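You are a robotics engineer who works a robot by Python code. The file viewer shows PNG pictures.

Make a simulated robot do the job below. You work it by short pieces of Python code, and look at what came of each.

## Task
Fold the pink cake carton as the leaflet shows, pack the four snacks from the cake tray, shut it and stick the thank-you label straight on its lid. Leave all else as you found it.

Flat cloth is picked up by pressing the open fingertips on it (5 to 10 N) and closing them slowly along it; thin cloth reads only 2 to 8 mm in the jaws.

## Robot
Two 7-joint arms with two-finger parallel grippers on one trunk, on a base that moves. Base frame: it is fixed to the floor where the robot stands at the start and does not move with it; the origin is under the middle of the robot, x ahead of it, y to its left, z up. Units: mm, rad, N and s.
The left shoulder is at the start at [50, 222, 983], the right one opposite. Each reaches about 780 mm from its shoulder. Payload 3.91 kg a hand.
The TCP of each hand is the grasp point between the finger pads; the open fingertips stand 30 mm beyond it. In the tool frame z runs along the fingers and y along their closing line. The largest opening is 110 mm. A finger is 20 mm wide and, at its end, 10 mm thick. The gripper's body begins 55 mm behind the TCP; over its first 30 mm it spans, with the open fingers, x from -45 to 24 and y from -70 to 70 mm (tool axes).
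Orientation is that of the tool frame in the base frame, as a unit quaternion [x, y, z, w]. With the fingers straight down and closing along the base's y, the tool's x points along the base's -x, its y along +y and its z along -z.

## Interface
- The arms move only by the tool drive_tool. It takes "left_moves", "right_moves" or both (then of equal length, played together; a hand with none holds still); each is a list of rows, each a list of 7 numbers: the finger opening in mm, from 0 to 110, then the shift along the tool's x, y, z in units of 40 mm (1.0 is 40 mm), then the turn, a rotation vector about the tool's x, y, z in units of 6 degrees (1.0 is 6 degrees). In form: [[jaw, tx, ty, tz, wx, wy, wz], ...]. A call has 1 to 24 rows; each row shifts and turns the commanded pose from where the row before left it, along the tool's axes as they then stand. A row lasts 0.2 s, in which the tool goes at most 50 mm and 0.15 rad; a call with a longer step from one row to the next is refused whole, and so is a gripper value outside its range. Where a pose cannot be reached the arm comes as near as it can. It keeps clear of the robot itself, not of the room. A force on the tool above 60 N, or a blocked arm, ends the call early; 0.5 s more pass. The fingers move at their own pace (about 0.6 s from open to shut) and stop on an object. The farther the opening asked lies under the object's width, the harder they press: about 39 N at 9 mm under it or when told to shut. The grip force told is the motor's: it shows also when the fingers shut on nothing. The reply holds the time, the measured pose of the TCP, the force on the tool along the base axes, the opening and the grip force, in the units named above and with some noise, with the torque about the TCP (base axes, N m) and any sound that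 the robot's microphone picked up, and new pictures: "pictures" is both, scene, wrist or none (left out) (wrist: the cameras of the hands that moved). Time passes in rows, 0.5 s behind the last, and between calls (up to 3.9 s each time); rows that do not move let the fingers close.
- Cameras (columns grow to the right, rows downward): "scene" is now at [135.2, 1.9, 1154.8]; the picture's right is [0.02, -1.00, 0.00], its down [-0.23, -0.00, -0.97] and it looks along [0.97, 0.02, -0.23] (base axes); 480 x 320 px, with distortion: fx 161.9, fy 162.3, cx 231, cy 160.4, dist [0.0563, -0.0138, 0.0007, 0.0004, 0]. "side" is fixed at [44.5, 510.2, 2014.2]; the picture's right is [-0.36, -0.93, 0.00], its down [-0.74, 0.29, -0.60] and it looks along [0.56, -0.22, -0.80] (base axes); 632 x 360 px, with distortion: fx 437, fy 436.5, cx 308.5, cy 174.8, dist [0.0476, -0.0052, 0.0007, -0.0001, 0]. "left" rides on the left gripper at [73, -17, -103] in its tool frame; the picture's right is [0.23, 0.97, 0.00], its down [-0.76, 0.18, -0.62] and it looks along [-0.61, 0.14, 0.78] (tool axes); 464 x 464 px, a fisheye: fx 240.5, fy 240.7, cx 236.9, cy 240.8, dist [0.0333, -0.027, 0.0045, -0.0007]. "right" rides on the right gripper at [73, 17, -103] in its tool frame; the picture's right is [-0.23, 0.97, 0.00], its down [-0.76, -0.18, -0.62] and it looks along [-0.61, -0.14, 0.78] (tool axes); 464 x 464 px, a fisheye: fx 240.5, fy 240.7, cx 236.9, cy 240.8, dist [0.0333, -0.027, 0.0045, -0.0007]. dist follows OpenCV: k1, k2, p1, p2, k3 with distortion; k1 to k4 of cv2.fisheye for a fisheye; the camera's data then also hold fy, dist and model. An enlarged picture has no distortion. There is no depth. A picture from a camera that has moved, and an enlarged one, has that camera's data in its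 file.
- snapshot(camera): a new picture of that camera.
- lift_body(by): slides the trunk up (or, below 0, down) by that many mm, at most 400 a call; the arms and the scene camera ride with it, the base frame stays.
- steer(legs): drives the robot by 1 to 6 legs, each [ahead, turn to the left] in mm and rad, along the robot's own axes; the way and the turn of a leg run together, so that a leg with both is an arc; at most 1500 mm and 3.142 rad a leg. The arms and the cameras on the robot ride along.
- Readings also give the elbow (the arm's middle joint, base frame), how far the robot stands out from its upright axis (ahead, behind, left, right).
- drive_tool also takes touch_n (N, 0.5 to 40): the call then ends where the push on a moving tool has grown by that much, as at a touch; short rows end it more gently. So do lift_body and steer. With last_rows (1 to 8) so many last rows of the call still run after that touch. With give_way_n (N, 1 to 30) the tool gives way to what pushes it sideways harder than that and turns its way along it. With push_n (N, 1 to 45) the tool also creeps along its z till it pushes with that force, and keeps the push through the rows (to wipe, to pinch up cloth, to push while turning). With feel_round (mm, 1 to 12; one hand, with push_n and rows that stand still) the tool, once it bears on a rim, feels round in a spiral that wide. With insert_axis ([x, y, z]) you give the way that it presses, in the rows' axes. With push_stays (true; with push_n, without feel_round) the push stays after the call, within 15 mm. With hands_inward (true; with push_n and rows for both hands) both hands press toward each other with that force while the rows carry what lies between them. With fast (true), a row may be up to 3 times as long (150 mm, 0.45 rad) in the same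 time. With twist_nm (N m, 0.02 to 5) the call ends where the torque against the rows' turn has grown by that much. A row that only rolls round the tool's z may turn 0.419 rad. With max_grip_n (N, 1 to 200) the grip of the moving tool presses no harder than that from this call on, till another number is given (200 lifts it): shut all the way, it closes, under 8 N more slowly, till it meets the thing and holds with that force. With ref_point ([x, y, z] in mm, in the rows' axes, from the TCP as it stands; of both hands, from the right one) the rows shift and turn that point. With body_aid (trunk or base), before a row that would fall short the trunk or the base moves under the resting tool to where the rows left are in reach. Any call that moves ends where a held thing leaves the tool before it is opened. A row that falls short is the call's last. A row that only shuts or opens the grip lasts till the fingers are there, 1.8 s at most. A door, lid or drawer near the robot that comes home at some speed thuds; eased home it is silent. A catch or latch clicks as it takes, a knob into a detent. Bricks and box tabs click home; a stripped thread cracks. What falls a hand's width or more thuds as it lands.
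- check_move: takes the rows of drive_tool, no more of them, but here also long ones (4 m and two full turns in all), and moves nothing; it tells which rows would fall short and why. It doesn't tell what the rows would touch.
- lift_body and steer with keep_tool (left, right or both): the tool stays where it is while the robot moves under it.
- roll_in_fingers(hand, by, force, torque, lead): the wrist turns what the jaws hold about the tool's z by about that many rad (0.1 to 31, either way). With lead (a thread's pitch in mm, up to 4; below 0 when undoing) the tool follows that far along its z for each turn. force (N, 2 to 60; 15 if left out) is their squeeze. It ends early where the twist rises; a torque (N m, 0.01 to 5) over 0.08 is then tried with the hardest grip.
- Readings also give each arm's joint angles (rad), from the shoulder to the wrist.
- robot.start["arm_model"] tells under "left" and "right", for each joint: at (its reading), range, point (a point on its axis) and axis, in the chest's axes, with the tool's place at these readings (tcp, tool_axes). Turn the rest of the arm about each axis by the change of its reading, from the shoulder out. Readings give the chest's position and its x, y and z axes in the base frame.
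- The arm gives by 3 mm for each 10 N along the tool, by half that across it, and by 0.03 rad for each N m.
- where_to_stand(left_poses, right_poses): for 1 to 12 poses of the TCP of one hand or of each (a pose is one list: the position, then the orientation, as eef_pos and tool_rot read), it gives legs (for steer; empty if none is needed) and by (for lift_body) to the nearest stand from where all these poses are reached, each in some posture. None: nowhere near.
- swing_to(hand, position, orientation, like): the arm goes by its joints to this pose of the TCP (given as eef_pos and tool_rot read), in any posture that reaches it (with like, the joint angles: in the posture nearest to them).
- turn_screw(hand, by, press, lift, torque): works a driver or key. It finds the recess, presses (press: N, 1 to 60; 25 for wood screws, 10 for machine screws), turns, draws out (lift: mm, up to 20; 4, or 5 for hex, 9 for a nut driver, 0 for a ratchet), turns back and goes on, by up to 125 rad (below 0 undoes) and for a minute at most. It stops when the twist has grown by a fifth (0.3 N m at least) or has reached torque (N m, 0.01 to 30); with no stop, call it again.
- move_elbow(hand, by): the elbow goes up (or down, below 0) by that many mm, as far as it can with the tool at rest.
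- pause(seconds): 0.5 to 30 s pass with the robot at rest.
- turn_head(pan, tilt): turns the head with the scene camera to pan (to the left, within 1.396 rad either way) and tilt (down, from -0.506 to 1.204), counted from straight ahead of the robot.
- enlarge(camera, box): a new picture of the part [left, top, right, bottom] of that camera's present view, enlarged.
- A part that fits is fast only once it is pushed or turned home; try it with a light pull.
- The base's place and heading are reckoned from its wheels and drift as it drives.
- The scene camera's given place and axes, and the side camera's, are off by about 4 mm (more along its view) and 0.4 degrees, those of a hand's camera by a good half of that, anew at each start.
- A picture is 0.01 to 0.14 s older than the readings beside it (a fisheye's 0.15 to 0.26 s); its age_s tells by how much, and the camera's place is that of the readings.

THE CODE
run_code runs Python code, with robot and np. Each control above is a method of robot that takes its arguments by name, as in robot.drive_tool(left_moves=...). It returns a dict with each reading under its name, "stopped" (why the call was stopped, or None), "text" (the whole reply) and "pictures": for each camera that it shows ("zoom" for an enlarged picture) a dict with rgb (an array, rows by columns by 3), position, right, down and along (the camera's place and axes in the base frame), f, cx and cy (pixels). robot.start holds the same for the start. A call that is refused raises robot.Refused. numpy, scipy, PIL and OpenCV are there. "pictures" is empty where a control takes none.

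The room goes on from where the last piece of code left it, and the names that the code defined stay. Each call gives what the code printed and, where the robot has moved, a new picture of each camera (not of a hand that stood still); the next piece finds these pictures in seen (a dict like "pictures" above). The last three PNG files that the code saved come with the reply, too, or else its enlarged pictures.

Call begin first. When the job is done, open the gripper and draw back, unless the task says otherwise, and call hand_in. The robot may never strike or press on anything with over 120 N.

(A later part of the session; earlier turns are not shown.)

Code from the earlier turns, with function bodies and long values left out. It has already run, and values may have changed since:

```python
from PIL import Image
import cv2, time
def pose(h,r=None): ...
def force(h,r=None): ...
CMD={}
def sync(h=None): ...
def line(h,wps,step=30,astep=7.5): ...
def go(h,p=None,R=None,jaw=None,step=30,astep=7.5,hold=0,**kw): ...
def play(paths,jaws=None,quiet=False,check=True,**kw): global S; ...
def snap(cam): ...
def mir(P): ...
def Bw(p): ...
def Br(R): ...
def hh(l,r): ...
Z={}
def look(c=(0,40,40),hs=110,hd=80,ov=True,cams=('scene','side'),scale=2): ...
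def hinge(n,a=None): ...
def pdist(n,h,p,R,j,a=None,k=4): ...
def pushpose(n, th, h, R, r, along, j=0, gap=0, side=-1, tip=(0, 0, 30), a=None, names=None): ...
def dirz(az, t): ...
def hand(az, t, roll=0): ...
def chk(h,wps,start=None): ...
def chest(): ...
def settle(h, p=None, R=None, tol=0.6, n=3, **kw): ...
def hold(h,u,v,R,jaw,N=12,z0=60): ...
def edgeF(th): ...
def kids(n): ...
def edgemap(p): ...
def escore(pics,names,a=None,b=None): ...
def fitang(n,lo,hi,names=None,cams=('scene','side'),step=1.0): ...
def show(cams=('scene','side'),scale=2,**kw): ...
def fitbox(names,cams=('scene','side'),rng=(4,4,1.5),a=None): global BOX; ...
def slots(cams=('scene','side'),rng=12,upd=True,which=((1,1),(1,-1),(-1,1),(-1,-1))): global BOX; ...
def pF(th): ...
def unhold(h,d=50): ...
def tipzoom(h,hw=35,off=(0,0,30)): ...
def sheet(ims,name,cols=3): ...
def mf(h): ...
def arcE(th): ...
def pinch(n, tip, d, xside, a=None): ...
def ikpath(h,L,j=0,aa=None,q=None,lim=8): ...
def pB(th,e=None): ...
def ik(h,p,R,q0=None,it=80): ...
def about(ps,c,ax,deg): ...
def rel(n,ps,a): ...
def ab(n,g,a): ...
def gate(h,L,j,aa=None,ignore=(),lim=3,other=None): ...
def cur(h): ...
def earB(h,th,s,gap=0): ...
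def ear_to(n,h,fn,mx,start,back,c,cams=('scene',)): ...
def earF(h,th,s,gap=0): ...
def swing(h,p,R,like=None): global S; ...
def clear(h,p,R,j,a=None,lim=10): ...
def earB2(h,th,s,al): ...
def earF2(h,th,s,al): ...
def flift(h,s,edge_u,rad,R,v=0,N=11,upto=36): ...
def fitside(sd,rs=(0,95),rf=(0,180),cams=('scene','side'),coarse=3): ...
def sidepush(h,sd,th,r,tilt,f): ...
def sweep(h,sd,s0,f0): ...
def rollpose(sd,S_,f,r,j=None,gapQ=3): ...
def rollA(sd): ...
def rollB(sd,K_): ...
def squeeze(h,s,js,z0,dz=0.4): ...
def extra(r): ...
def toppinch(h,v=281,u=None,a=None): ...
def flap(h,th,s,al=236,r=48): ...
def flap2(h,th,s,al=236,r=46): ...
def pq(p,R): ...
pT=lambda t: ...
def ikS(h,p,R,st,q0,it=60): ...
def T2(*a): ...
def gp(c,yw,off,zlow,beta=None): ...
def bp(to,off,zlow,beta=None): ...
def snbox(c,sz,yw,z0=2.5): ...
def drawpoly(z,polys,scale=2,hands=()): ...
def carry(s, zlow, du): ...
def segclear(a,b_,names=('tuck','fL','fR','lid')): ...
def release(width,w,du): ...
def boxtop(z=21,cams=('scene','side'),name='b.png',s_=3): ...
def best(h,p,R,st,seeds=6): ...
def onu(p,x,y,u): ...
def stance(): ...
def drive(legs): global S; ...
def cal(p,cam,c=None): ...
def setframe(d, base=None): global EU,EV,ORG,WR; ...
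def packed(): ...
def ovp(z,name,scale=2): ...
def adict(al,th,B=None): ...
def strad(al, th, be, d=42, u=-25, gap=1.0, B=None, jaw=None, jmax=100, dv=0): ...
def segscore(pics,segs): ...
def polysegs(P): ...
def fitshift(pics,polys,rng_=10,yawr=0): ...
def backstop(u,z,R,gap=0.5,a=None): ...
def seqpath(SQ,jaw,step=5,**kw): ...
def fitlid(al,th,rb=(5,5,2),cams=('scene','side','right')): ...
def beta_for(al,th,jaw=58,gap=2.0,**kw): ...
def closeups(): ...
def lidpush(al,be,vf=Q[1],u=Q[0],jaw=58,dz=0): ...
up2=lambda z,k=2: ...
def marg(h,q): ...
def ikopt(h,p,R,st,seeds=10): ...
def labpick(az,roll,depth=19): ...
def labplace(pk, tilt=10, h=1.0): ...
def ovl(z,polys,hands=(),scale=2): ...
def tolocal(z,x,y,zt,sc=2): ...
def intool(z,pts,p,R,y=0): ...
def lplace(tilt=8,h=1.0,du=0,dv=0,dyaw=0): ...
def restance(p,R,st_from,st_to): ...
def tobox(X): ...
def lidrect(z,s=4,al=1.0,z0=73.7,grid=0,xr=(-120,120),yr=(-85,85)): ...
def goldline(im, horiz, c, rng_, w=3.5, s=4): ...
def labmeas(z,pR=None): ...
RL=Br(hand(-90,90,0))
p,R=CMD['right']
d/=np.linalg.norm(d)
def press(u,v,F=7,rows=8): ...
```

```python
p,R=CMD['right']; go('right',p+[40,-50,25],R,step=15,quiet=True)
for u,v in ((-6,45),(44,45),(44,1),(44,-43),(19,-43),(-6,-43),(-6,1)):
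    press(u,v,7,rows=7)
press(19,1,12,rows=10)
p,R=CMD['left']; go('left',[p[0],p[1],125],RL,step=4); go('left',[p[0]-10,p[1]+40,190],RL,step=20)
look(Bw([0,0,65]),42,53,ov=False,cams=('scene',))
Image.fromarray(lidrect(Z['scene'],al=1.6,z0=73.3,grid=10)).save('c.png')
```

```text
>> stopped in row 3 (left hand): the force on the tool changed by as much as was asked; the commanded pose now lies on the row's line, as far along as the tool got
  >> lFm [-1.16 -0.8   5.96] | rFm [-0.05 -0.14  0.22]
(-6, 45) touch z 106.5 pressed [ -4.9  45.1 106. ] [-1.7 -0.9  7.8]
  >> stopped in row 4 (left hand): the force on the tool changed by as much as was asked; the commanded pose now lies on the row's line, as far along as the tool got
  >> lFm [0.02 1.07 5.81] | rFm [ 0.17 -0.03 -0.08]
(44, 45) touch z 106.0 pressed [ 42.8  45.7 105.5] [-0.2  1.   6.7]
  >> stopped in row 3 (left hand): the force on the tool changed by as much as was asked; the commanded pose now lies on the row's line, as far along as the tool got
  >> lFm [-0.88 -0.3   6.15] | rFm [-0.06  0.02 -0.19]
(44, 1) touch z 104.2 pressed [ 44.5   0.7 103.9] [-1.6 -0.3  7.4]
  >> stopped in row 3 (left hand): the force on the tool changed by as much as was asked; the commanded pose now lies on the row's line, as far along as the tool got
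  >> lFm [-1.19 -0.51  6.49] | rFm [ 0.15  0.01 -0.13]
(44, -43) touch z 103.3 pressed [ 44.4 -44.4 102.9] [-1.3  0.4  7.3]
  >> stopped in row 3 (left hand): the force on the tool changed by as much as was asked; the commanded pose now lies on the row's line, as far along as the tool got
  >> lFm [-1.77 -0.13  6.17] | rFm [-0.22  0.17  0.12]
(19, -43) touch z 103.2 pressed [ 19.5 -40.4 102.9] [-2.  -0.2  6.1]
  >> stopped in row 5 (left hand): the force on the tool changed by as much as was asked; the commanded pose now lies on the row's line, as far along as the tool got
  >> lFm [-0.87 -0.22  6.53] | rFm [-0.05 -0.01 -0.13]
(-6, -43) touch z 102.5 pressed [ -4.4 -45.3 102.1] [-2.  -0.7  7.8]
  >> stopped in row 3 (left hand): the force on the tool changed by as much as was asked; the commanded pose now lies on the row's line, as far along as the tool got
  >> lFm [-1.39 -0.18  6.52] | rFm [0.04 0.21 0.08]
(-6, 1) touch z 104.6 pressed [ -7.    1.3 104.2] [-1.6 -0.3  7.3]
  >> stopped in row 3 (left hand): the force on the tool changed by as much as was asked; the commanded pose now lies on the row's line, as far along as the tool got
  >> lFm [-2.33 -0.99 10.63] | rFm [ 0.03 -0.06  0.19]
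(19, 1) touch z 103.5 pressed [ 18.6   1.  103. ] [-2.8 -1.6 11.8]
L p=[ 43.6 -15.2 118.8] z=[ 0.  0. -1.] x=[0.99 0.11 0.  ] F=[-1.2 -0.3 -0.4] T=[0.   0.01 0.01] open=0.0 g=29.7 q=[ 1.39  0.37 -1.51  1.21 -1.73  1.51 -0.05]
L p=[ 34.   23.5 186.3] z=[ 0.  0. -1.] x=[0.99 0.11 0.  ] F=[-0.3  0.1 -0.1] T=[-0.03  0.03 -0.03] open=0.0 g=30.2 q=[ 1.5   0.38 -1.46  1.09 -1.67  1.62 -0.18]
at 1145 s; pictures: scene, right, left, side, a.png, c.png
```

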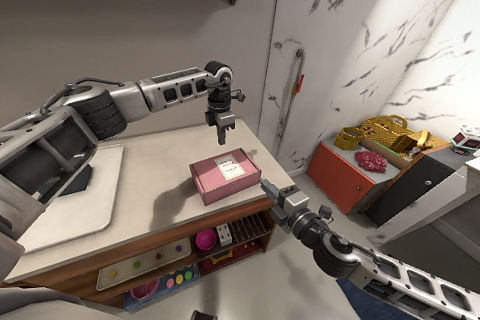

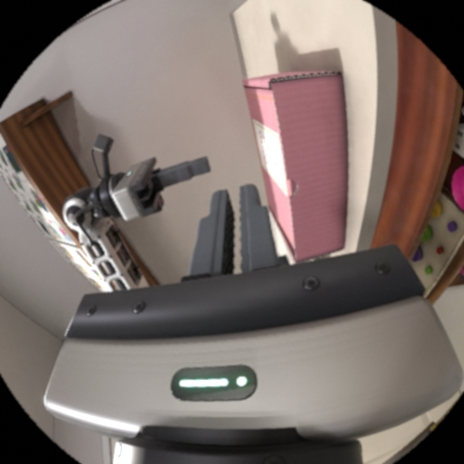

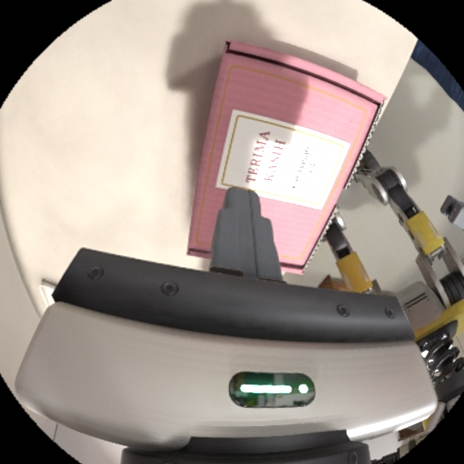

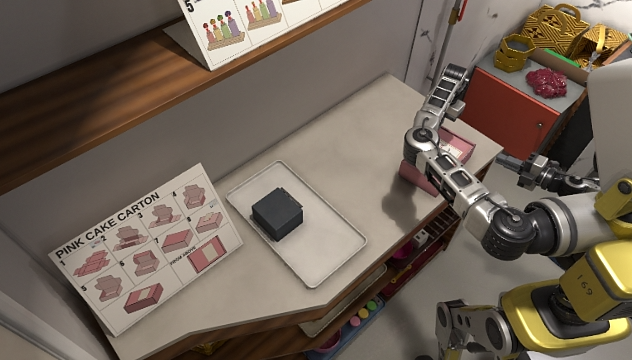

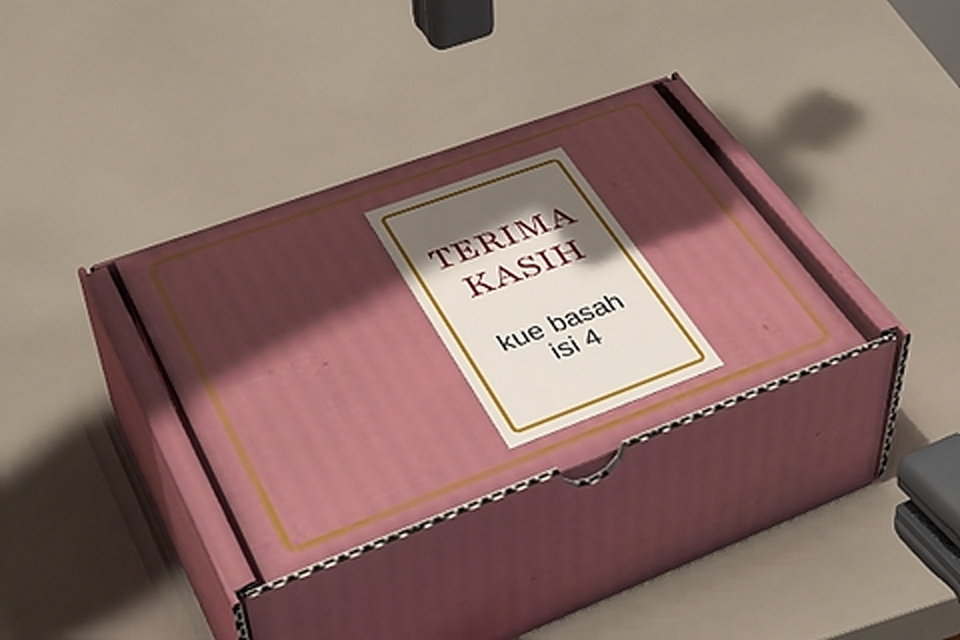

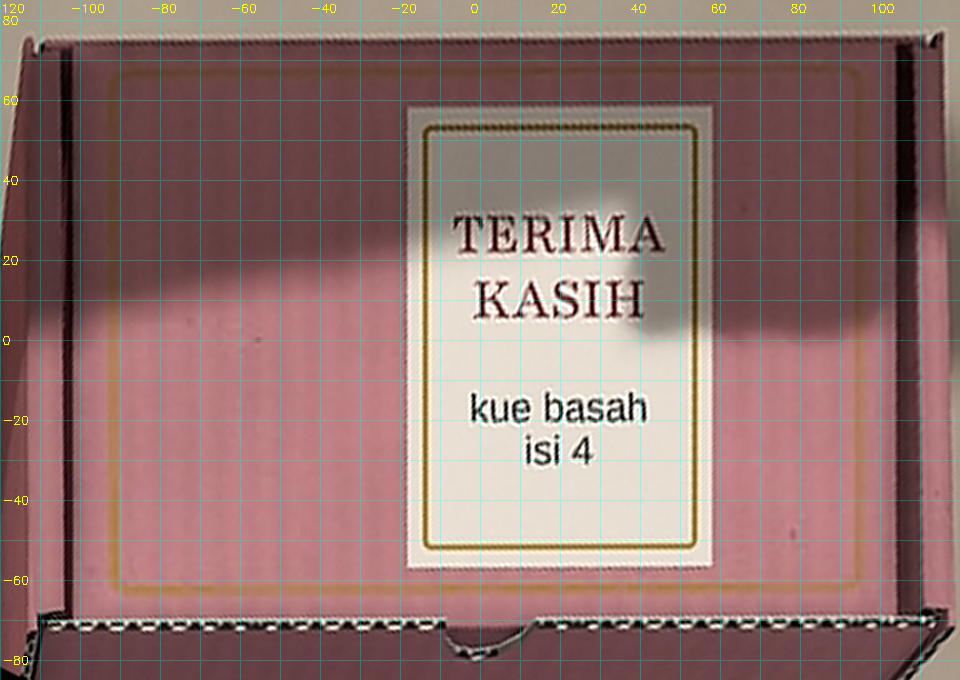

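```python
def labrel(z):
    im=lidrect(z,al=1.6,z0=73.3)
    lb=dict(back=goldline(im,True,68,(-88,88)),front=goldline(im,True,-62,(-88,88)),left=goldline(im,False,-93,(-56,62)),right=goldline(im,False,93.5,(-56,62)))
    la=dict(back=goldline(im,True,54,(-8,48),w=3),front=goldline(im,True,-51,(-8,48),w=3),left=goldline(im,False,-14,(-46,46),w=3),right=goldline(im,False,53.5,(-46,46),w=3))
    cu=lambda d:(d['left'][0]+d['right'][0])/2; cv=lambda d:(d['back'][0]+d['front'][0])/2; an=lambda d:np.mean([x[1] for x in d.values()])
    print('lid',round(cu(lb),2),round(cv(lb),2),round(an(lb),2),'| label on lid du,dv,turn',round(cu(la)-cu(lb),2),round(cv(la)-cv(lb),2),round(an(la)-an(lb),2))
labrel(Z['scene'])
t=Bw([20,-2,0]); go('left',[t[0],t[1],116],RL,step=20,quiet=True)
press(20,-2,3,rows=5)
p,R=CMD['left']; dv=Br(np.eye(3))[:,1]
play({'left':[(p+dv*k*0.5,R) for k in range(1,7)]+[(p+dv*3,R)]*3},push_n=3,check=False)
p,R=CMD['left']; go('left',[p[0],p[1],125],RL,step=4,quiet=True); go('left',[p[0]-10,p[1]+40,190],RL,step=20)
look(Bw([0,0,65]),42,53,ov=False,cams=('scene',))
labrel(Z['scene'])
```

```text
lid 1.34 2.61 0.2 | label on lid du,dv,turn 18.57 -1.78 -0.1
  >> lFm [-0.1   0.09 -0.03] | rFm [ 0.05 -0.13  0.17]
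  >> lFm [-0.75 -0.32 -0.3 ] | rFm [ 0.47 -0.42 -0.12]
  >> stopped in row 5 (left hand): the force on the tool changed by as much as was asked; the commanded pose now lies on the row's line, as far along as the tool got
  >> lFm [0.03 0.41 2.74] | rFm [ 0.02  0.17 -0.07]
(20, -2) touch z 103.6 pressed [ 19.3  -1.7 103.5] [-0.7 -0.1  2. ]
  >> lFm [-0.37 -2.5   2.97] | rFm [ 0.12  0.02 -0.07]
L p=[ 44.8 -18.  104.6] z=[ 0.  0. -1.] x=[0.99 0.11 0.  ] F=[ 0.6 -1.   2.9] T=[-0.04  0.05  0.02] open=0.0 g=29.6 q=[ 1.36  0.36 -1.52  1.2  -1.74  1.48 -0.06]
L p=[ 34.8  24.8 187.9] z=[ 0. -0. -1.] x=[0.99 0.11 0.  ] F=[-0.6  0.2  0.5] T=[ 0.03 -0.01  0.01] open=0.0 g=30.5 q=[ 1.51  0.37 -1.46  1.08 -1.66  1.63 -0.19]
lid 1.4 3.46 0.3 | label on lid du,dv,turn 18.58 -1.75 -0.11
at 1156 s; pictures: scene, side, a.png
```

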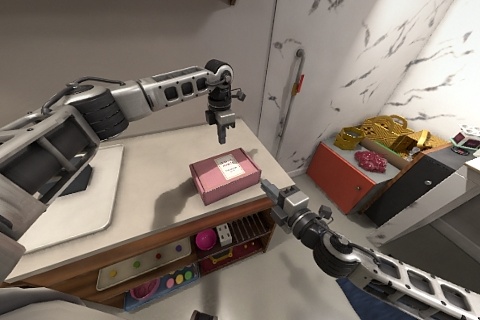

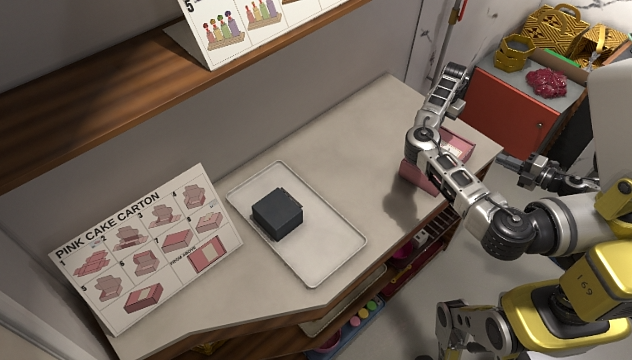

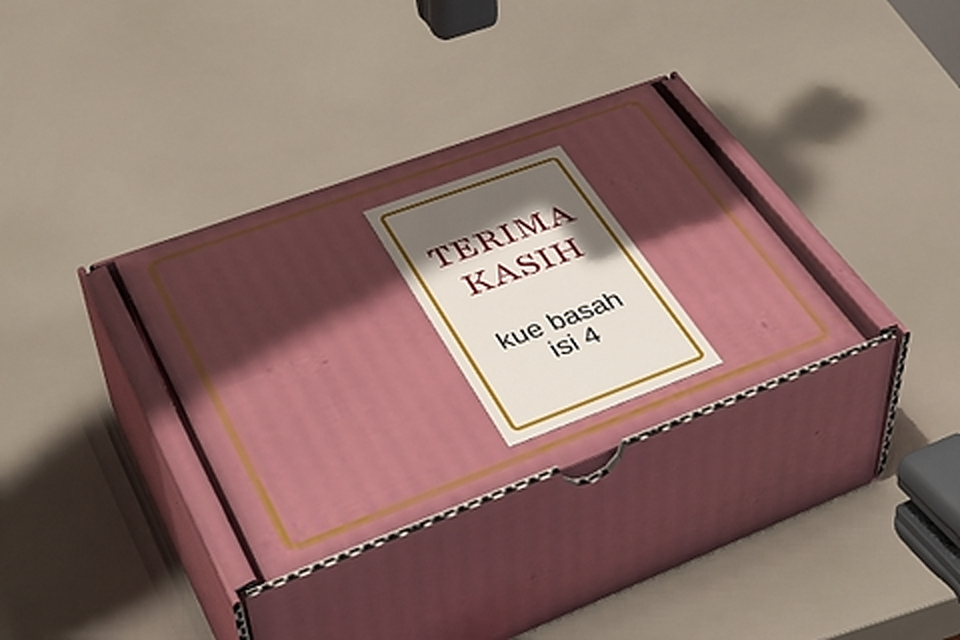

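```python
wl=[(np.array([-130,55,230.]),hand(-50,65,60)),(np.array([-210,20,240.]),hand(-30,55,60))]
print(chk('left',wl))
L=line('left',wl,25,6); assert gate('left',L,0,other=cur('right'))
play({'left':L})
p,R=CMD['right']; go('right',p+[20,-10,70],R,step=15)
play({'left':[CMD['left']]*5,'right':[CMD['right']]*5},{'left':80,'right':80})
S=robot.pause(seconds=5); sync()
look(Bw([0,0,45]),50,70,ov=False)
labrel(Z['scene'])
```

```text
every row is in reach
clear {'hand': (181.0, 'bar', 'tip-', 0)}
L p=[-209.6   21.3  239.1] z=[ 0.29  0.49 -0.82] x=[ 0.95 -0.07  0.29] F=[-0.5 -0.2 -0.2] T=[0.03 0.01 0.  ] open=0.0 g=30.2 q=[ 1.4   1.48 -1.33  2.21 -1.98  1.2  -0.21]
R p=[ 119.6 -212.9  206.2] z=[-0.12  0.98 -0.14] x=[0.99 0.13 0.  ] F=[-0.1 -0.2  0.2] T=[ 0.04 -0.    0.  ] open=6.4 g=0.0 q=[ 0.7   0.95 -1.28  2.34 -0.39 -0.64 -0.22]
  >> lFm [ 0.18 -0.03  0.08] | rFm [-0.06 -0.1   0.06]
L p=[-209.5   21.3  239. ] z=[ 0.28  0.49 -0.82] x=[ 0.96 -0.07  0.29] F=[-0.4 -0.5 -0.5] T=[0.01 0.02 0.02] open=79.9 g=0.1 q=[ 1.4   1.48 -1.33  2.2  -1.98  1.21 -0.21]
R p=[ 118.9 -212.8  204.8] z=[-0.12  0.98 -0.14] x=[0.99 0.13 0.  ] F=[ 0.3 -0.1  0. ] T=[ 0.02 -0.01  0.  ] open=80.0 g=0.0 q=[ 0.71  0.95 -1.28  2.34 -0.39 -0.64 -0.22]
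lid 1.35 3.45 0.3 | label on lid du,dv,turn 18.57 -1.75 -0.1
at 1167 s; pictures: scene, right, left, side, a.png, b.png
```

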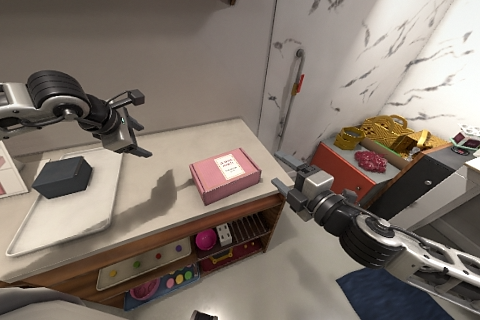

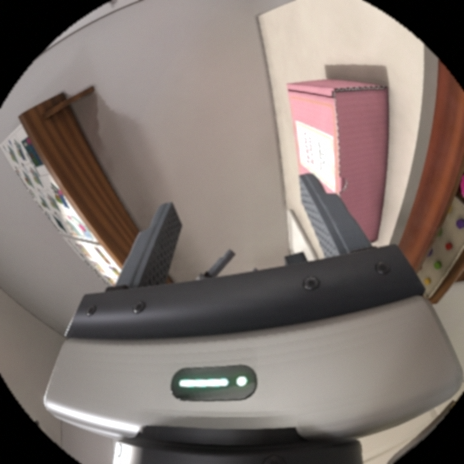

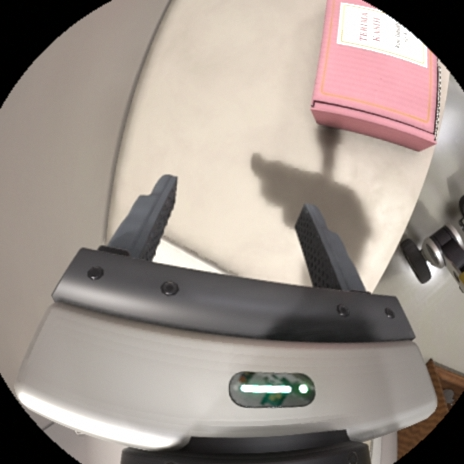

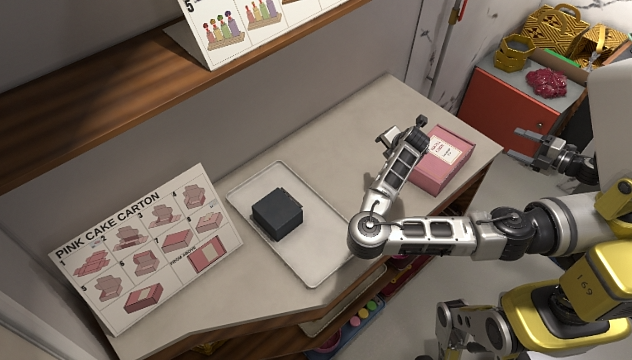

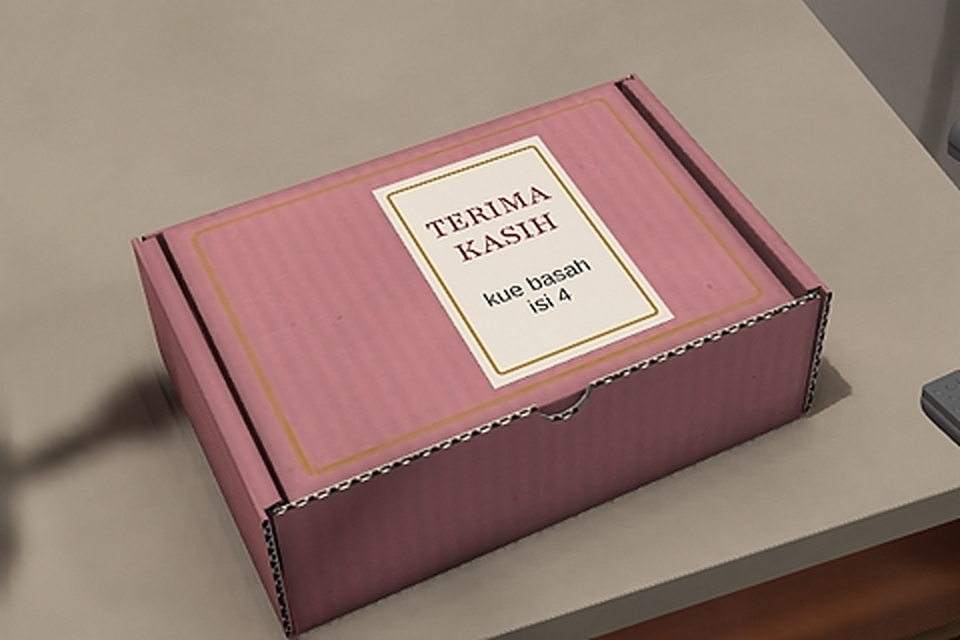

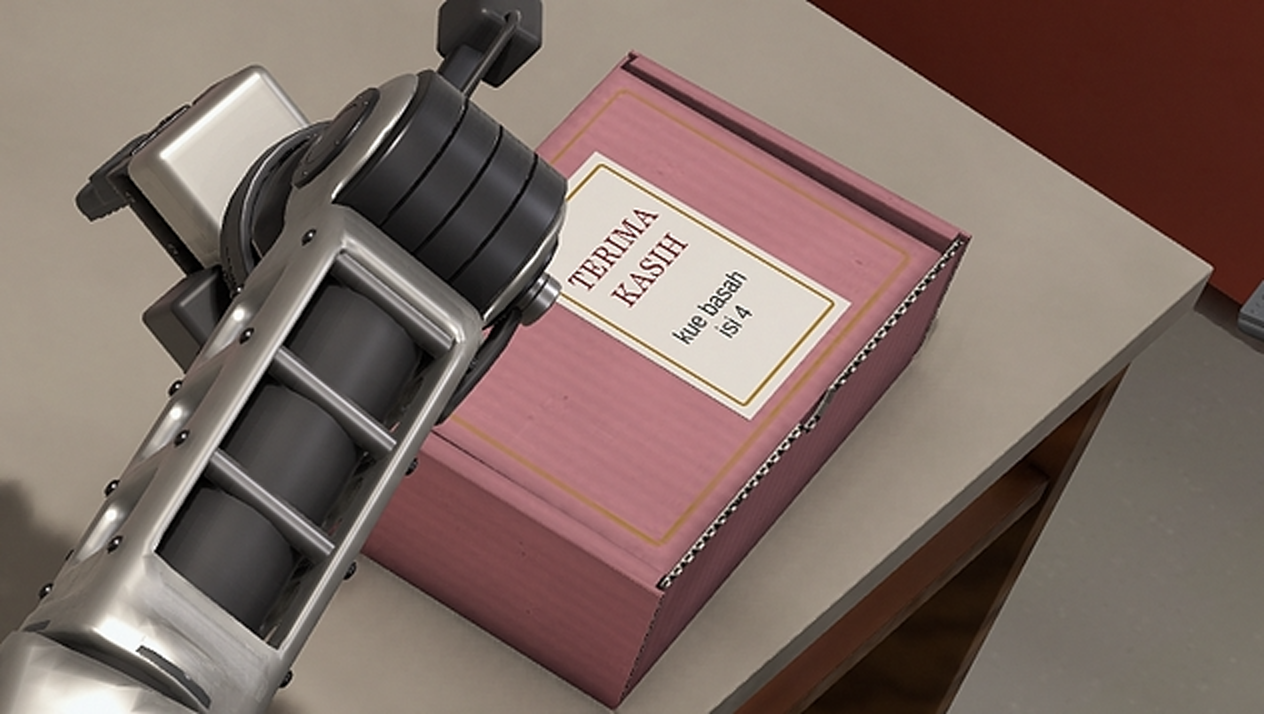

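```python
drive([(-170,0)])
a=robot.start['pictures']['side']['rgb']; b_=robot.snapshot(camera='side')['pictures']['side']['rgb']
Image.fromarray(cv2.resize(np.vstack([a,b_]),None,fx=1.6,fy=1.6,interpolation=cv2.INTER_CUBIC)).save('a.png')
look(Bw([0,0,45]),40,70,ov=False,cams=('side',))
```

```text
stance [-240.3 -672.6  -32.4] None
at 1168 s; pictures: scene, right, left, side, a.png, b.png
```

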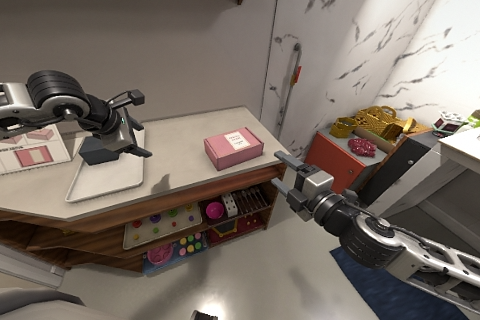

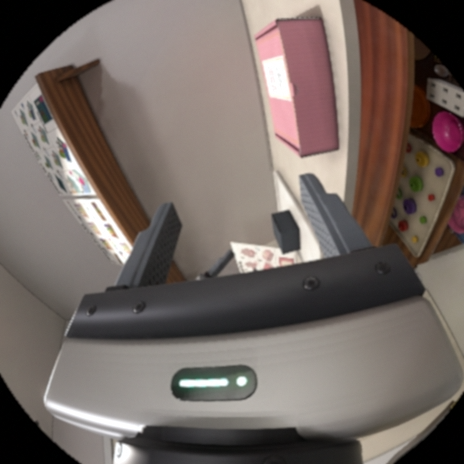

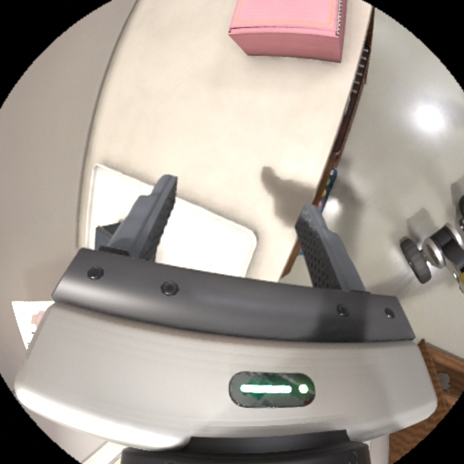

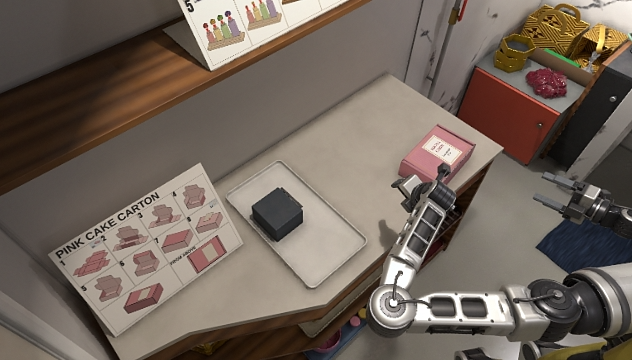

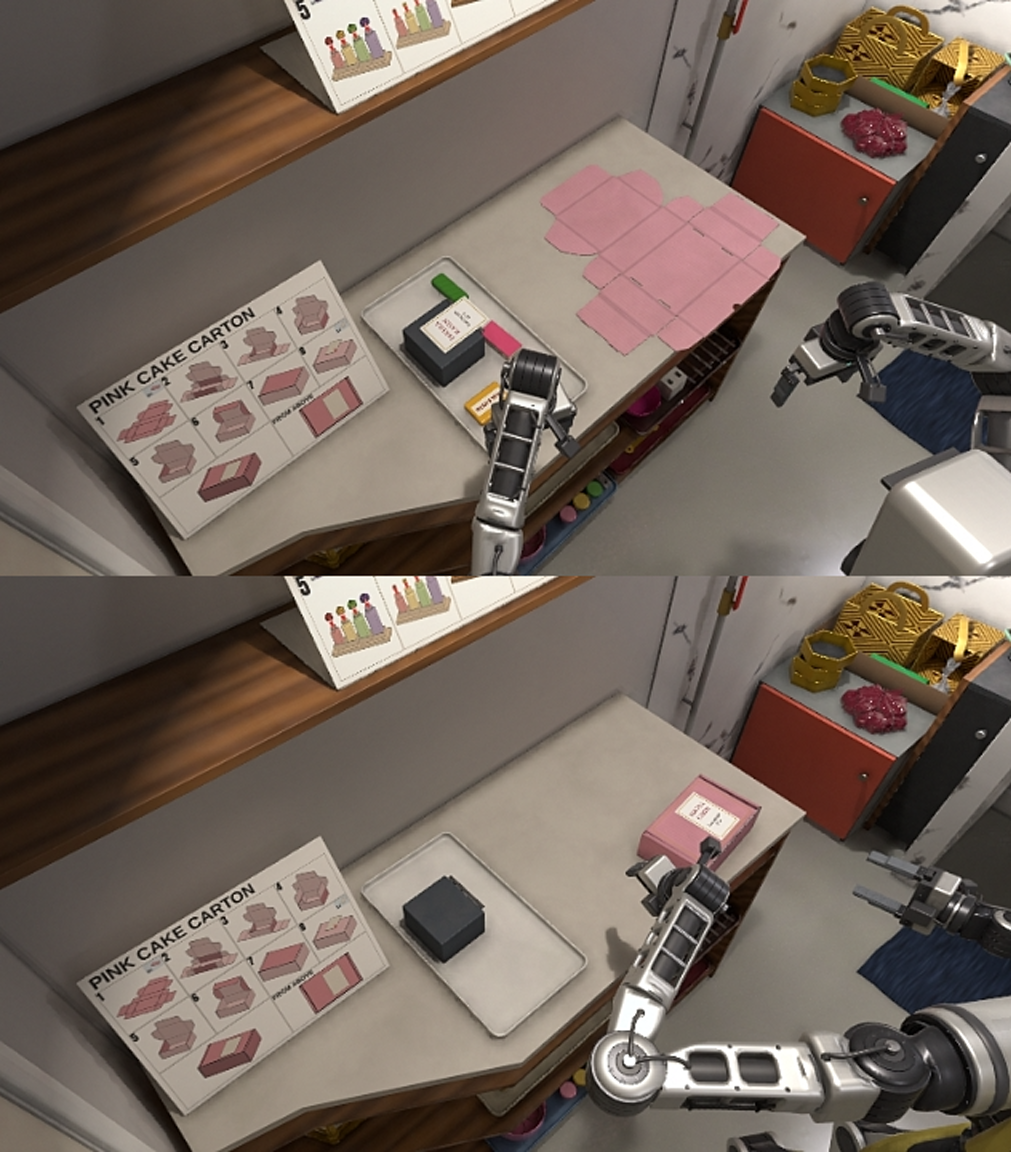

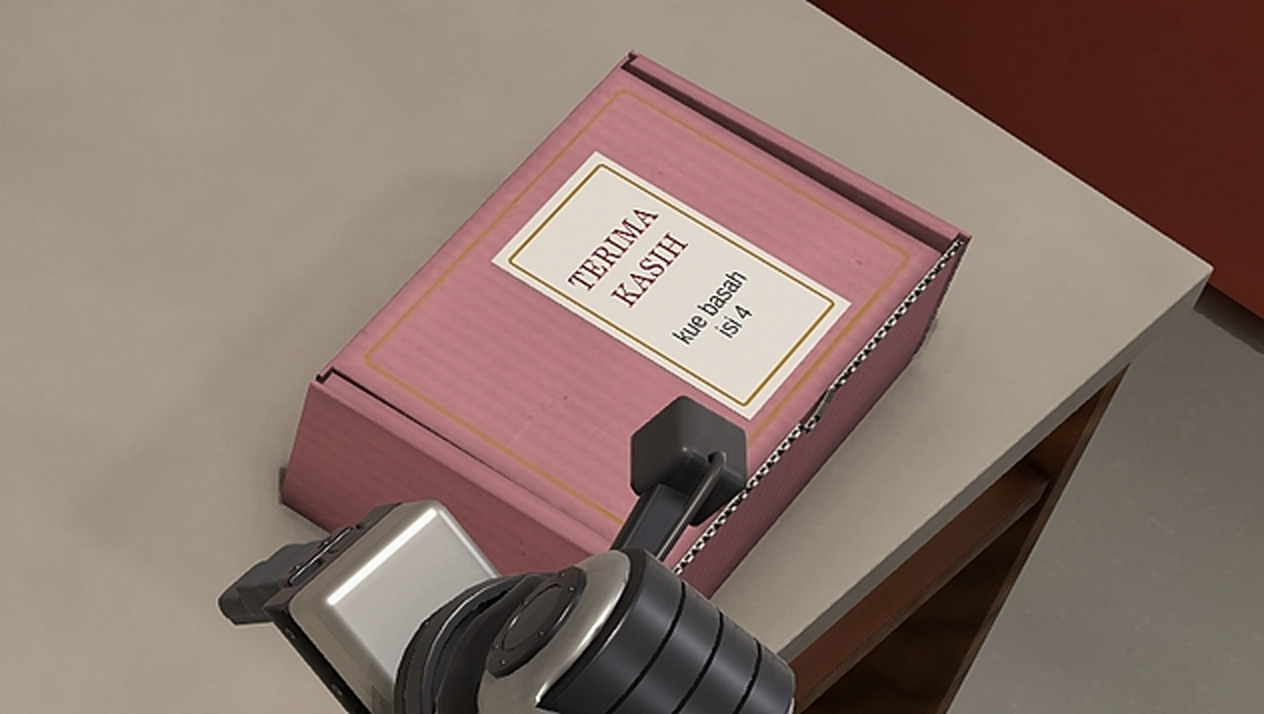

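Request:
hand_in()

```text
Handed in.
```

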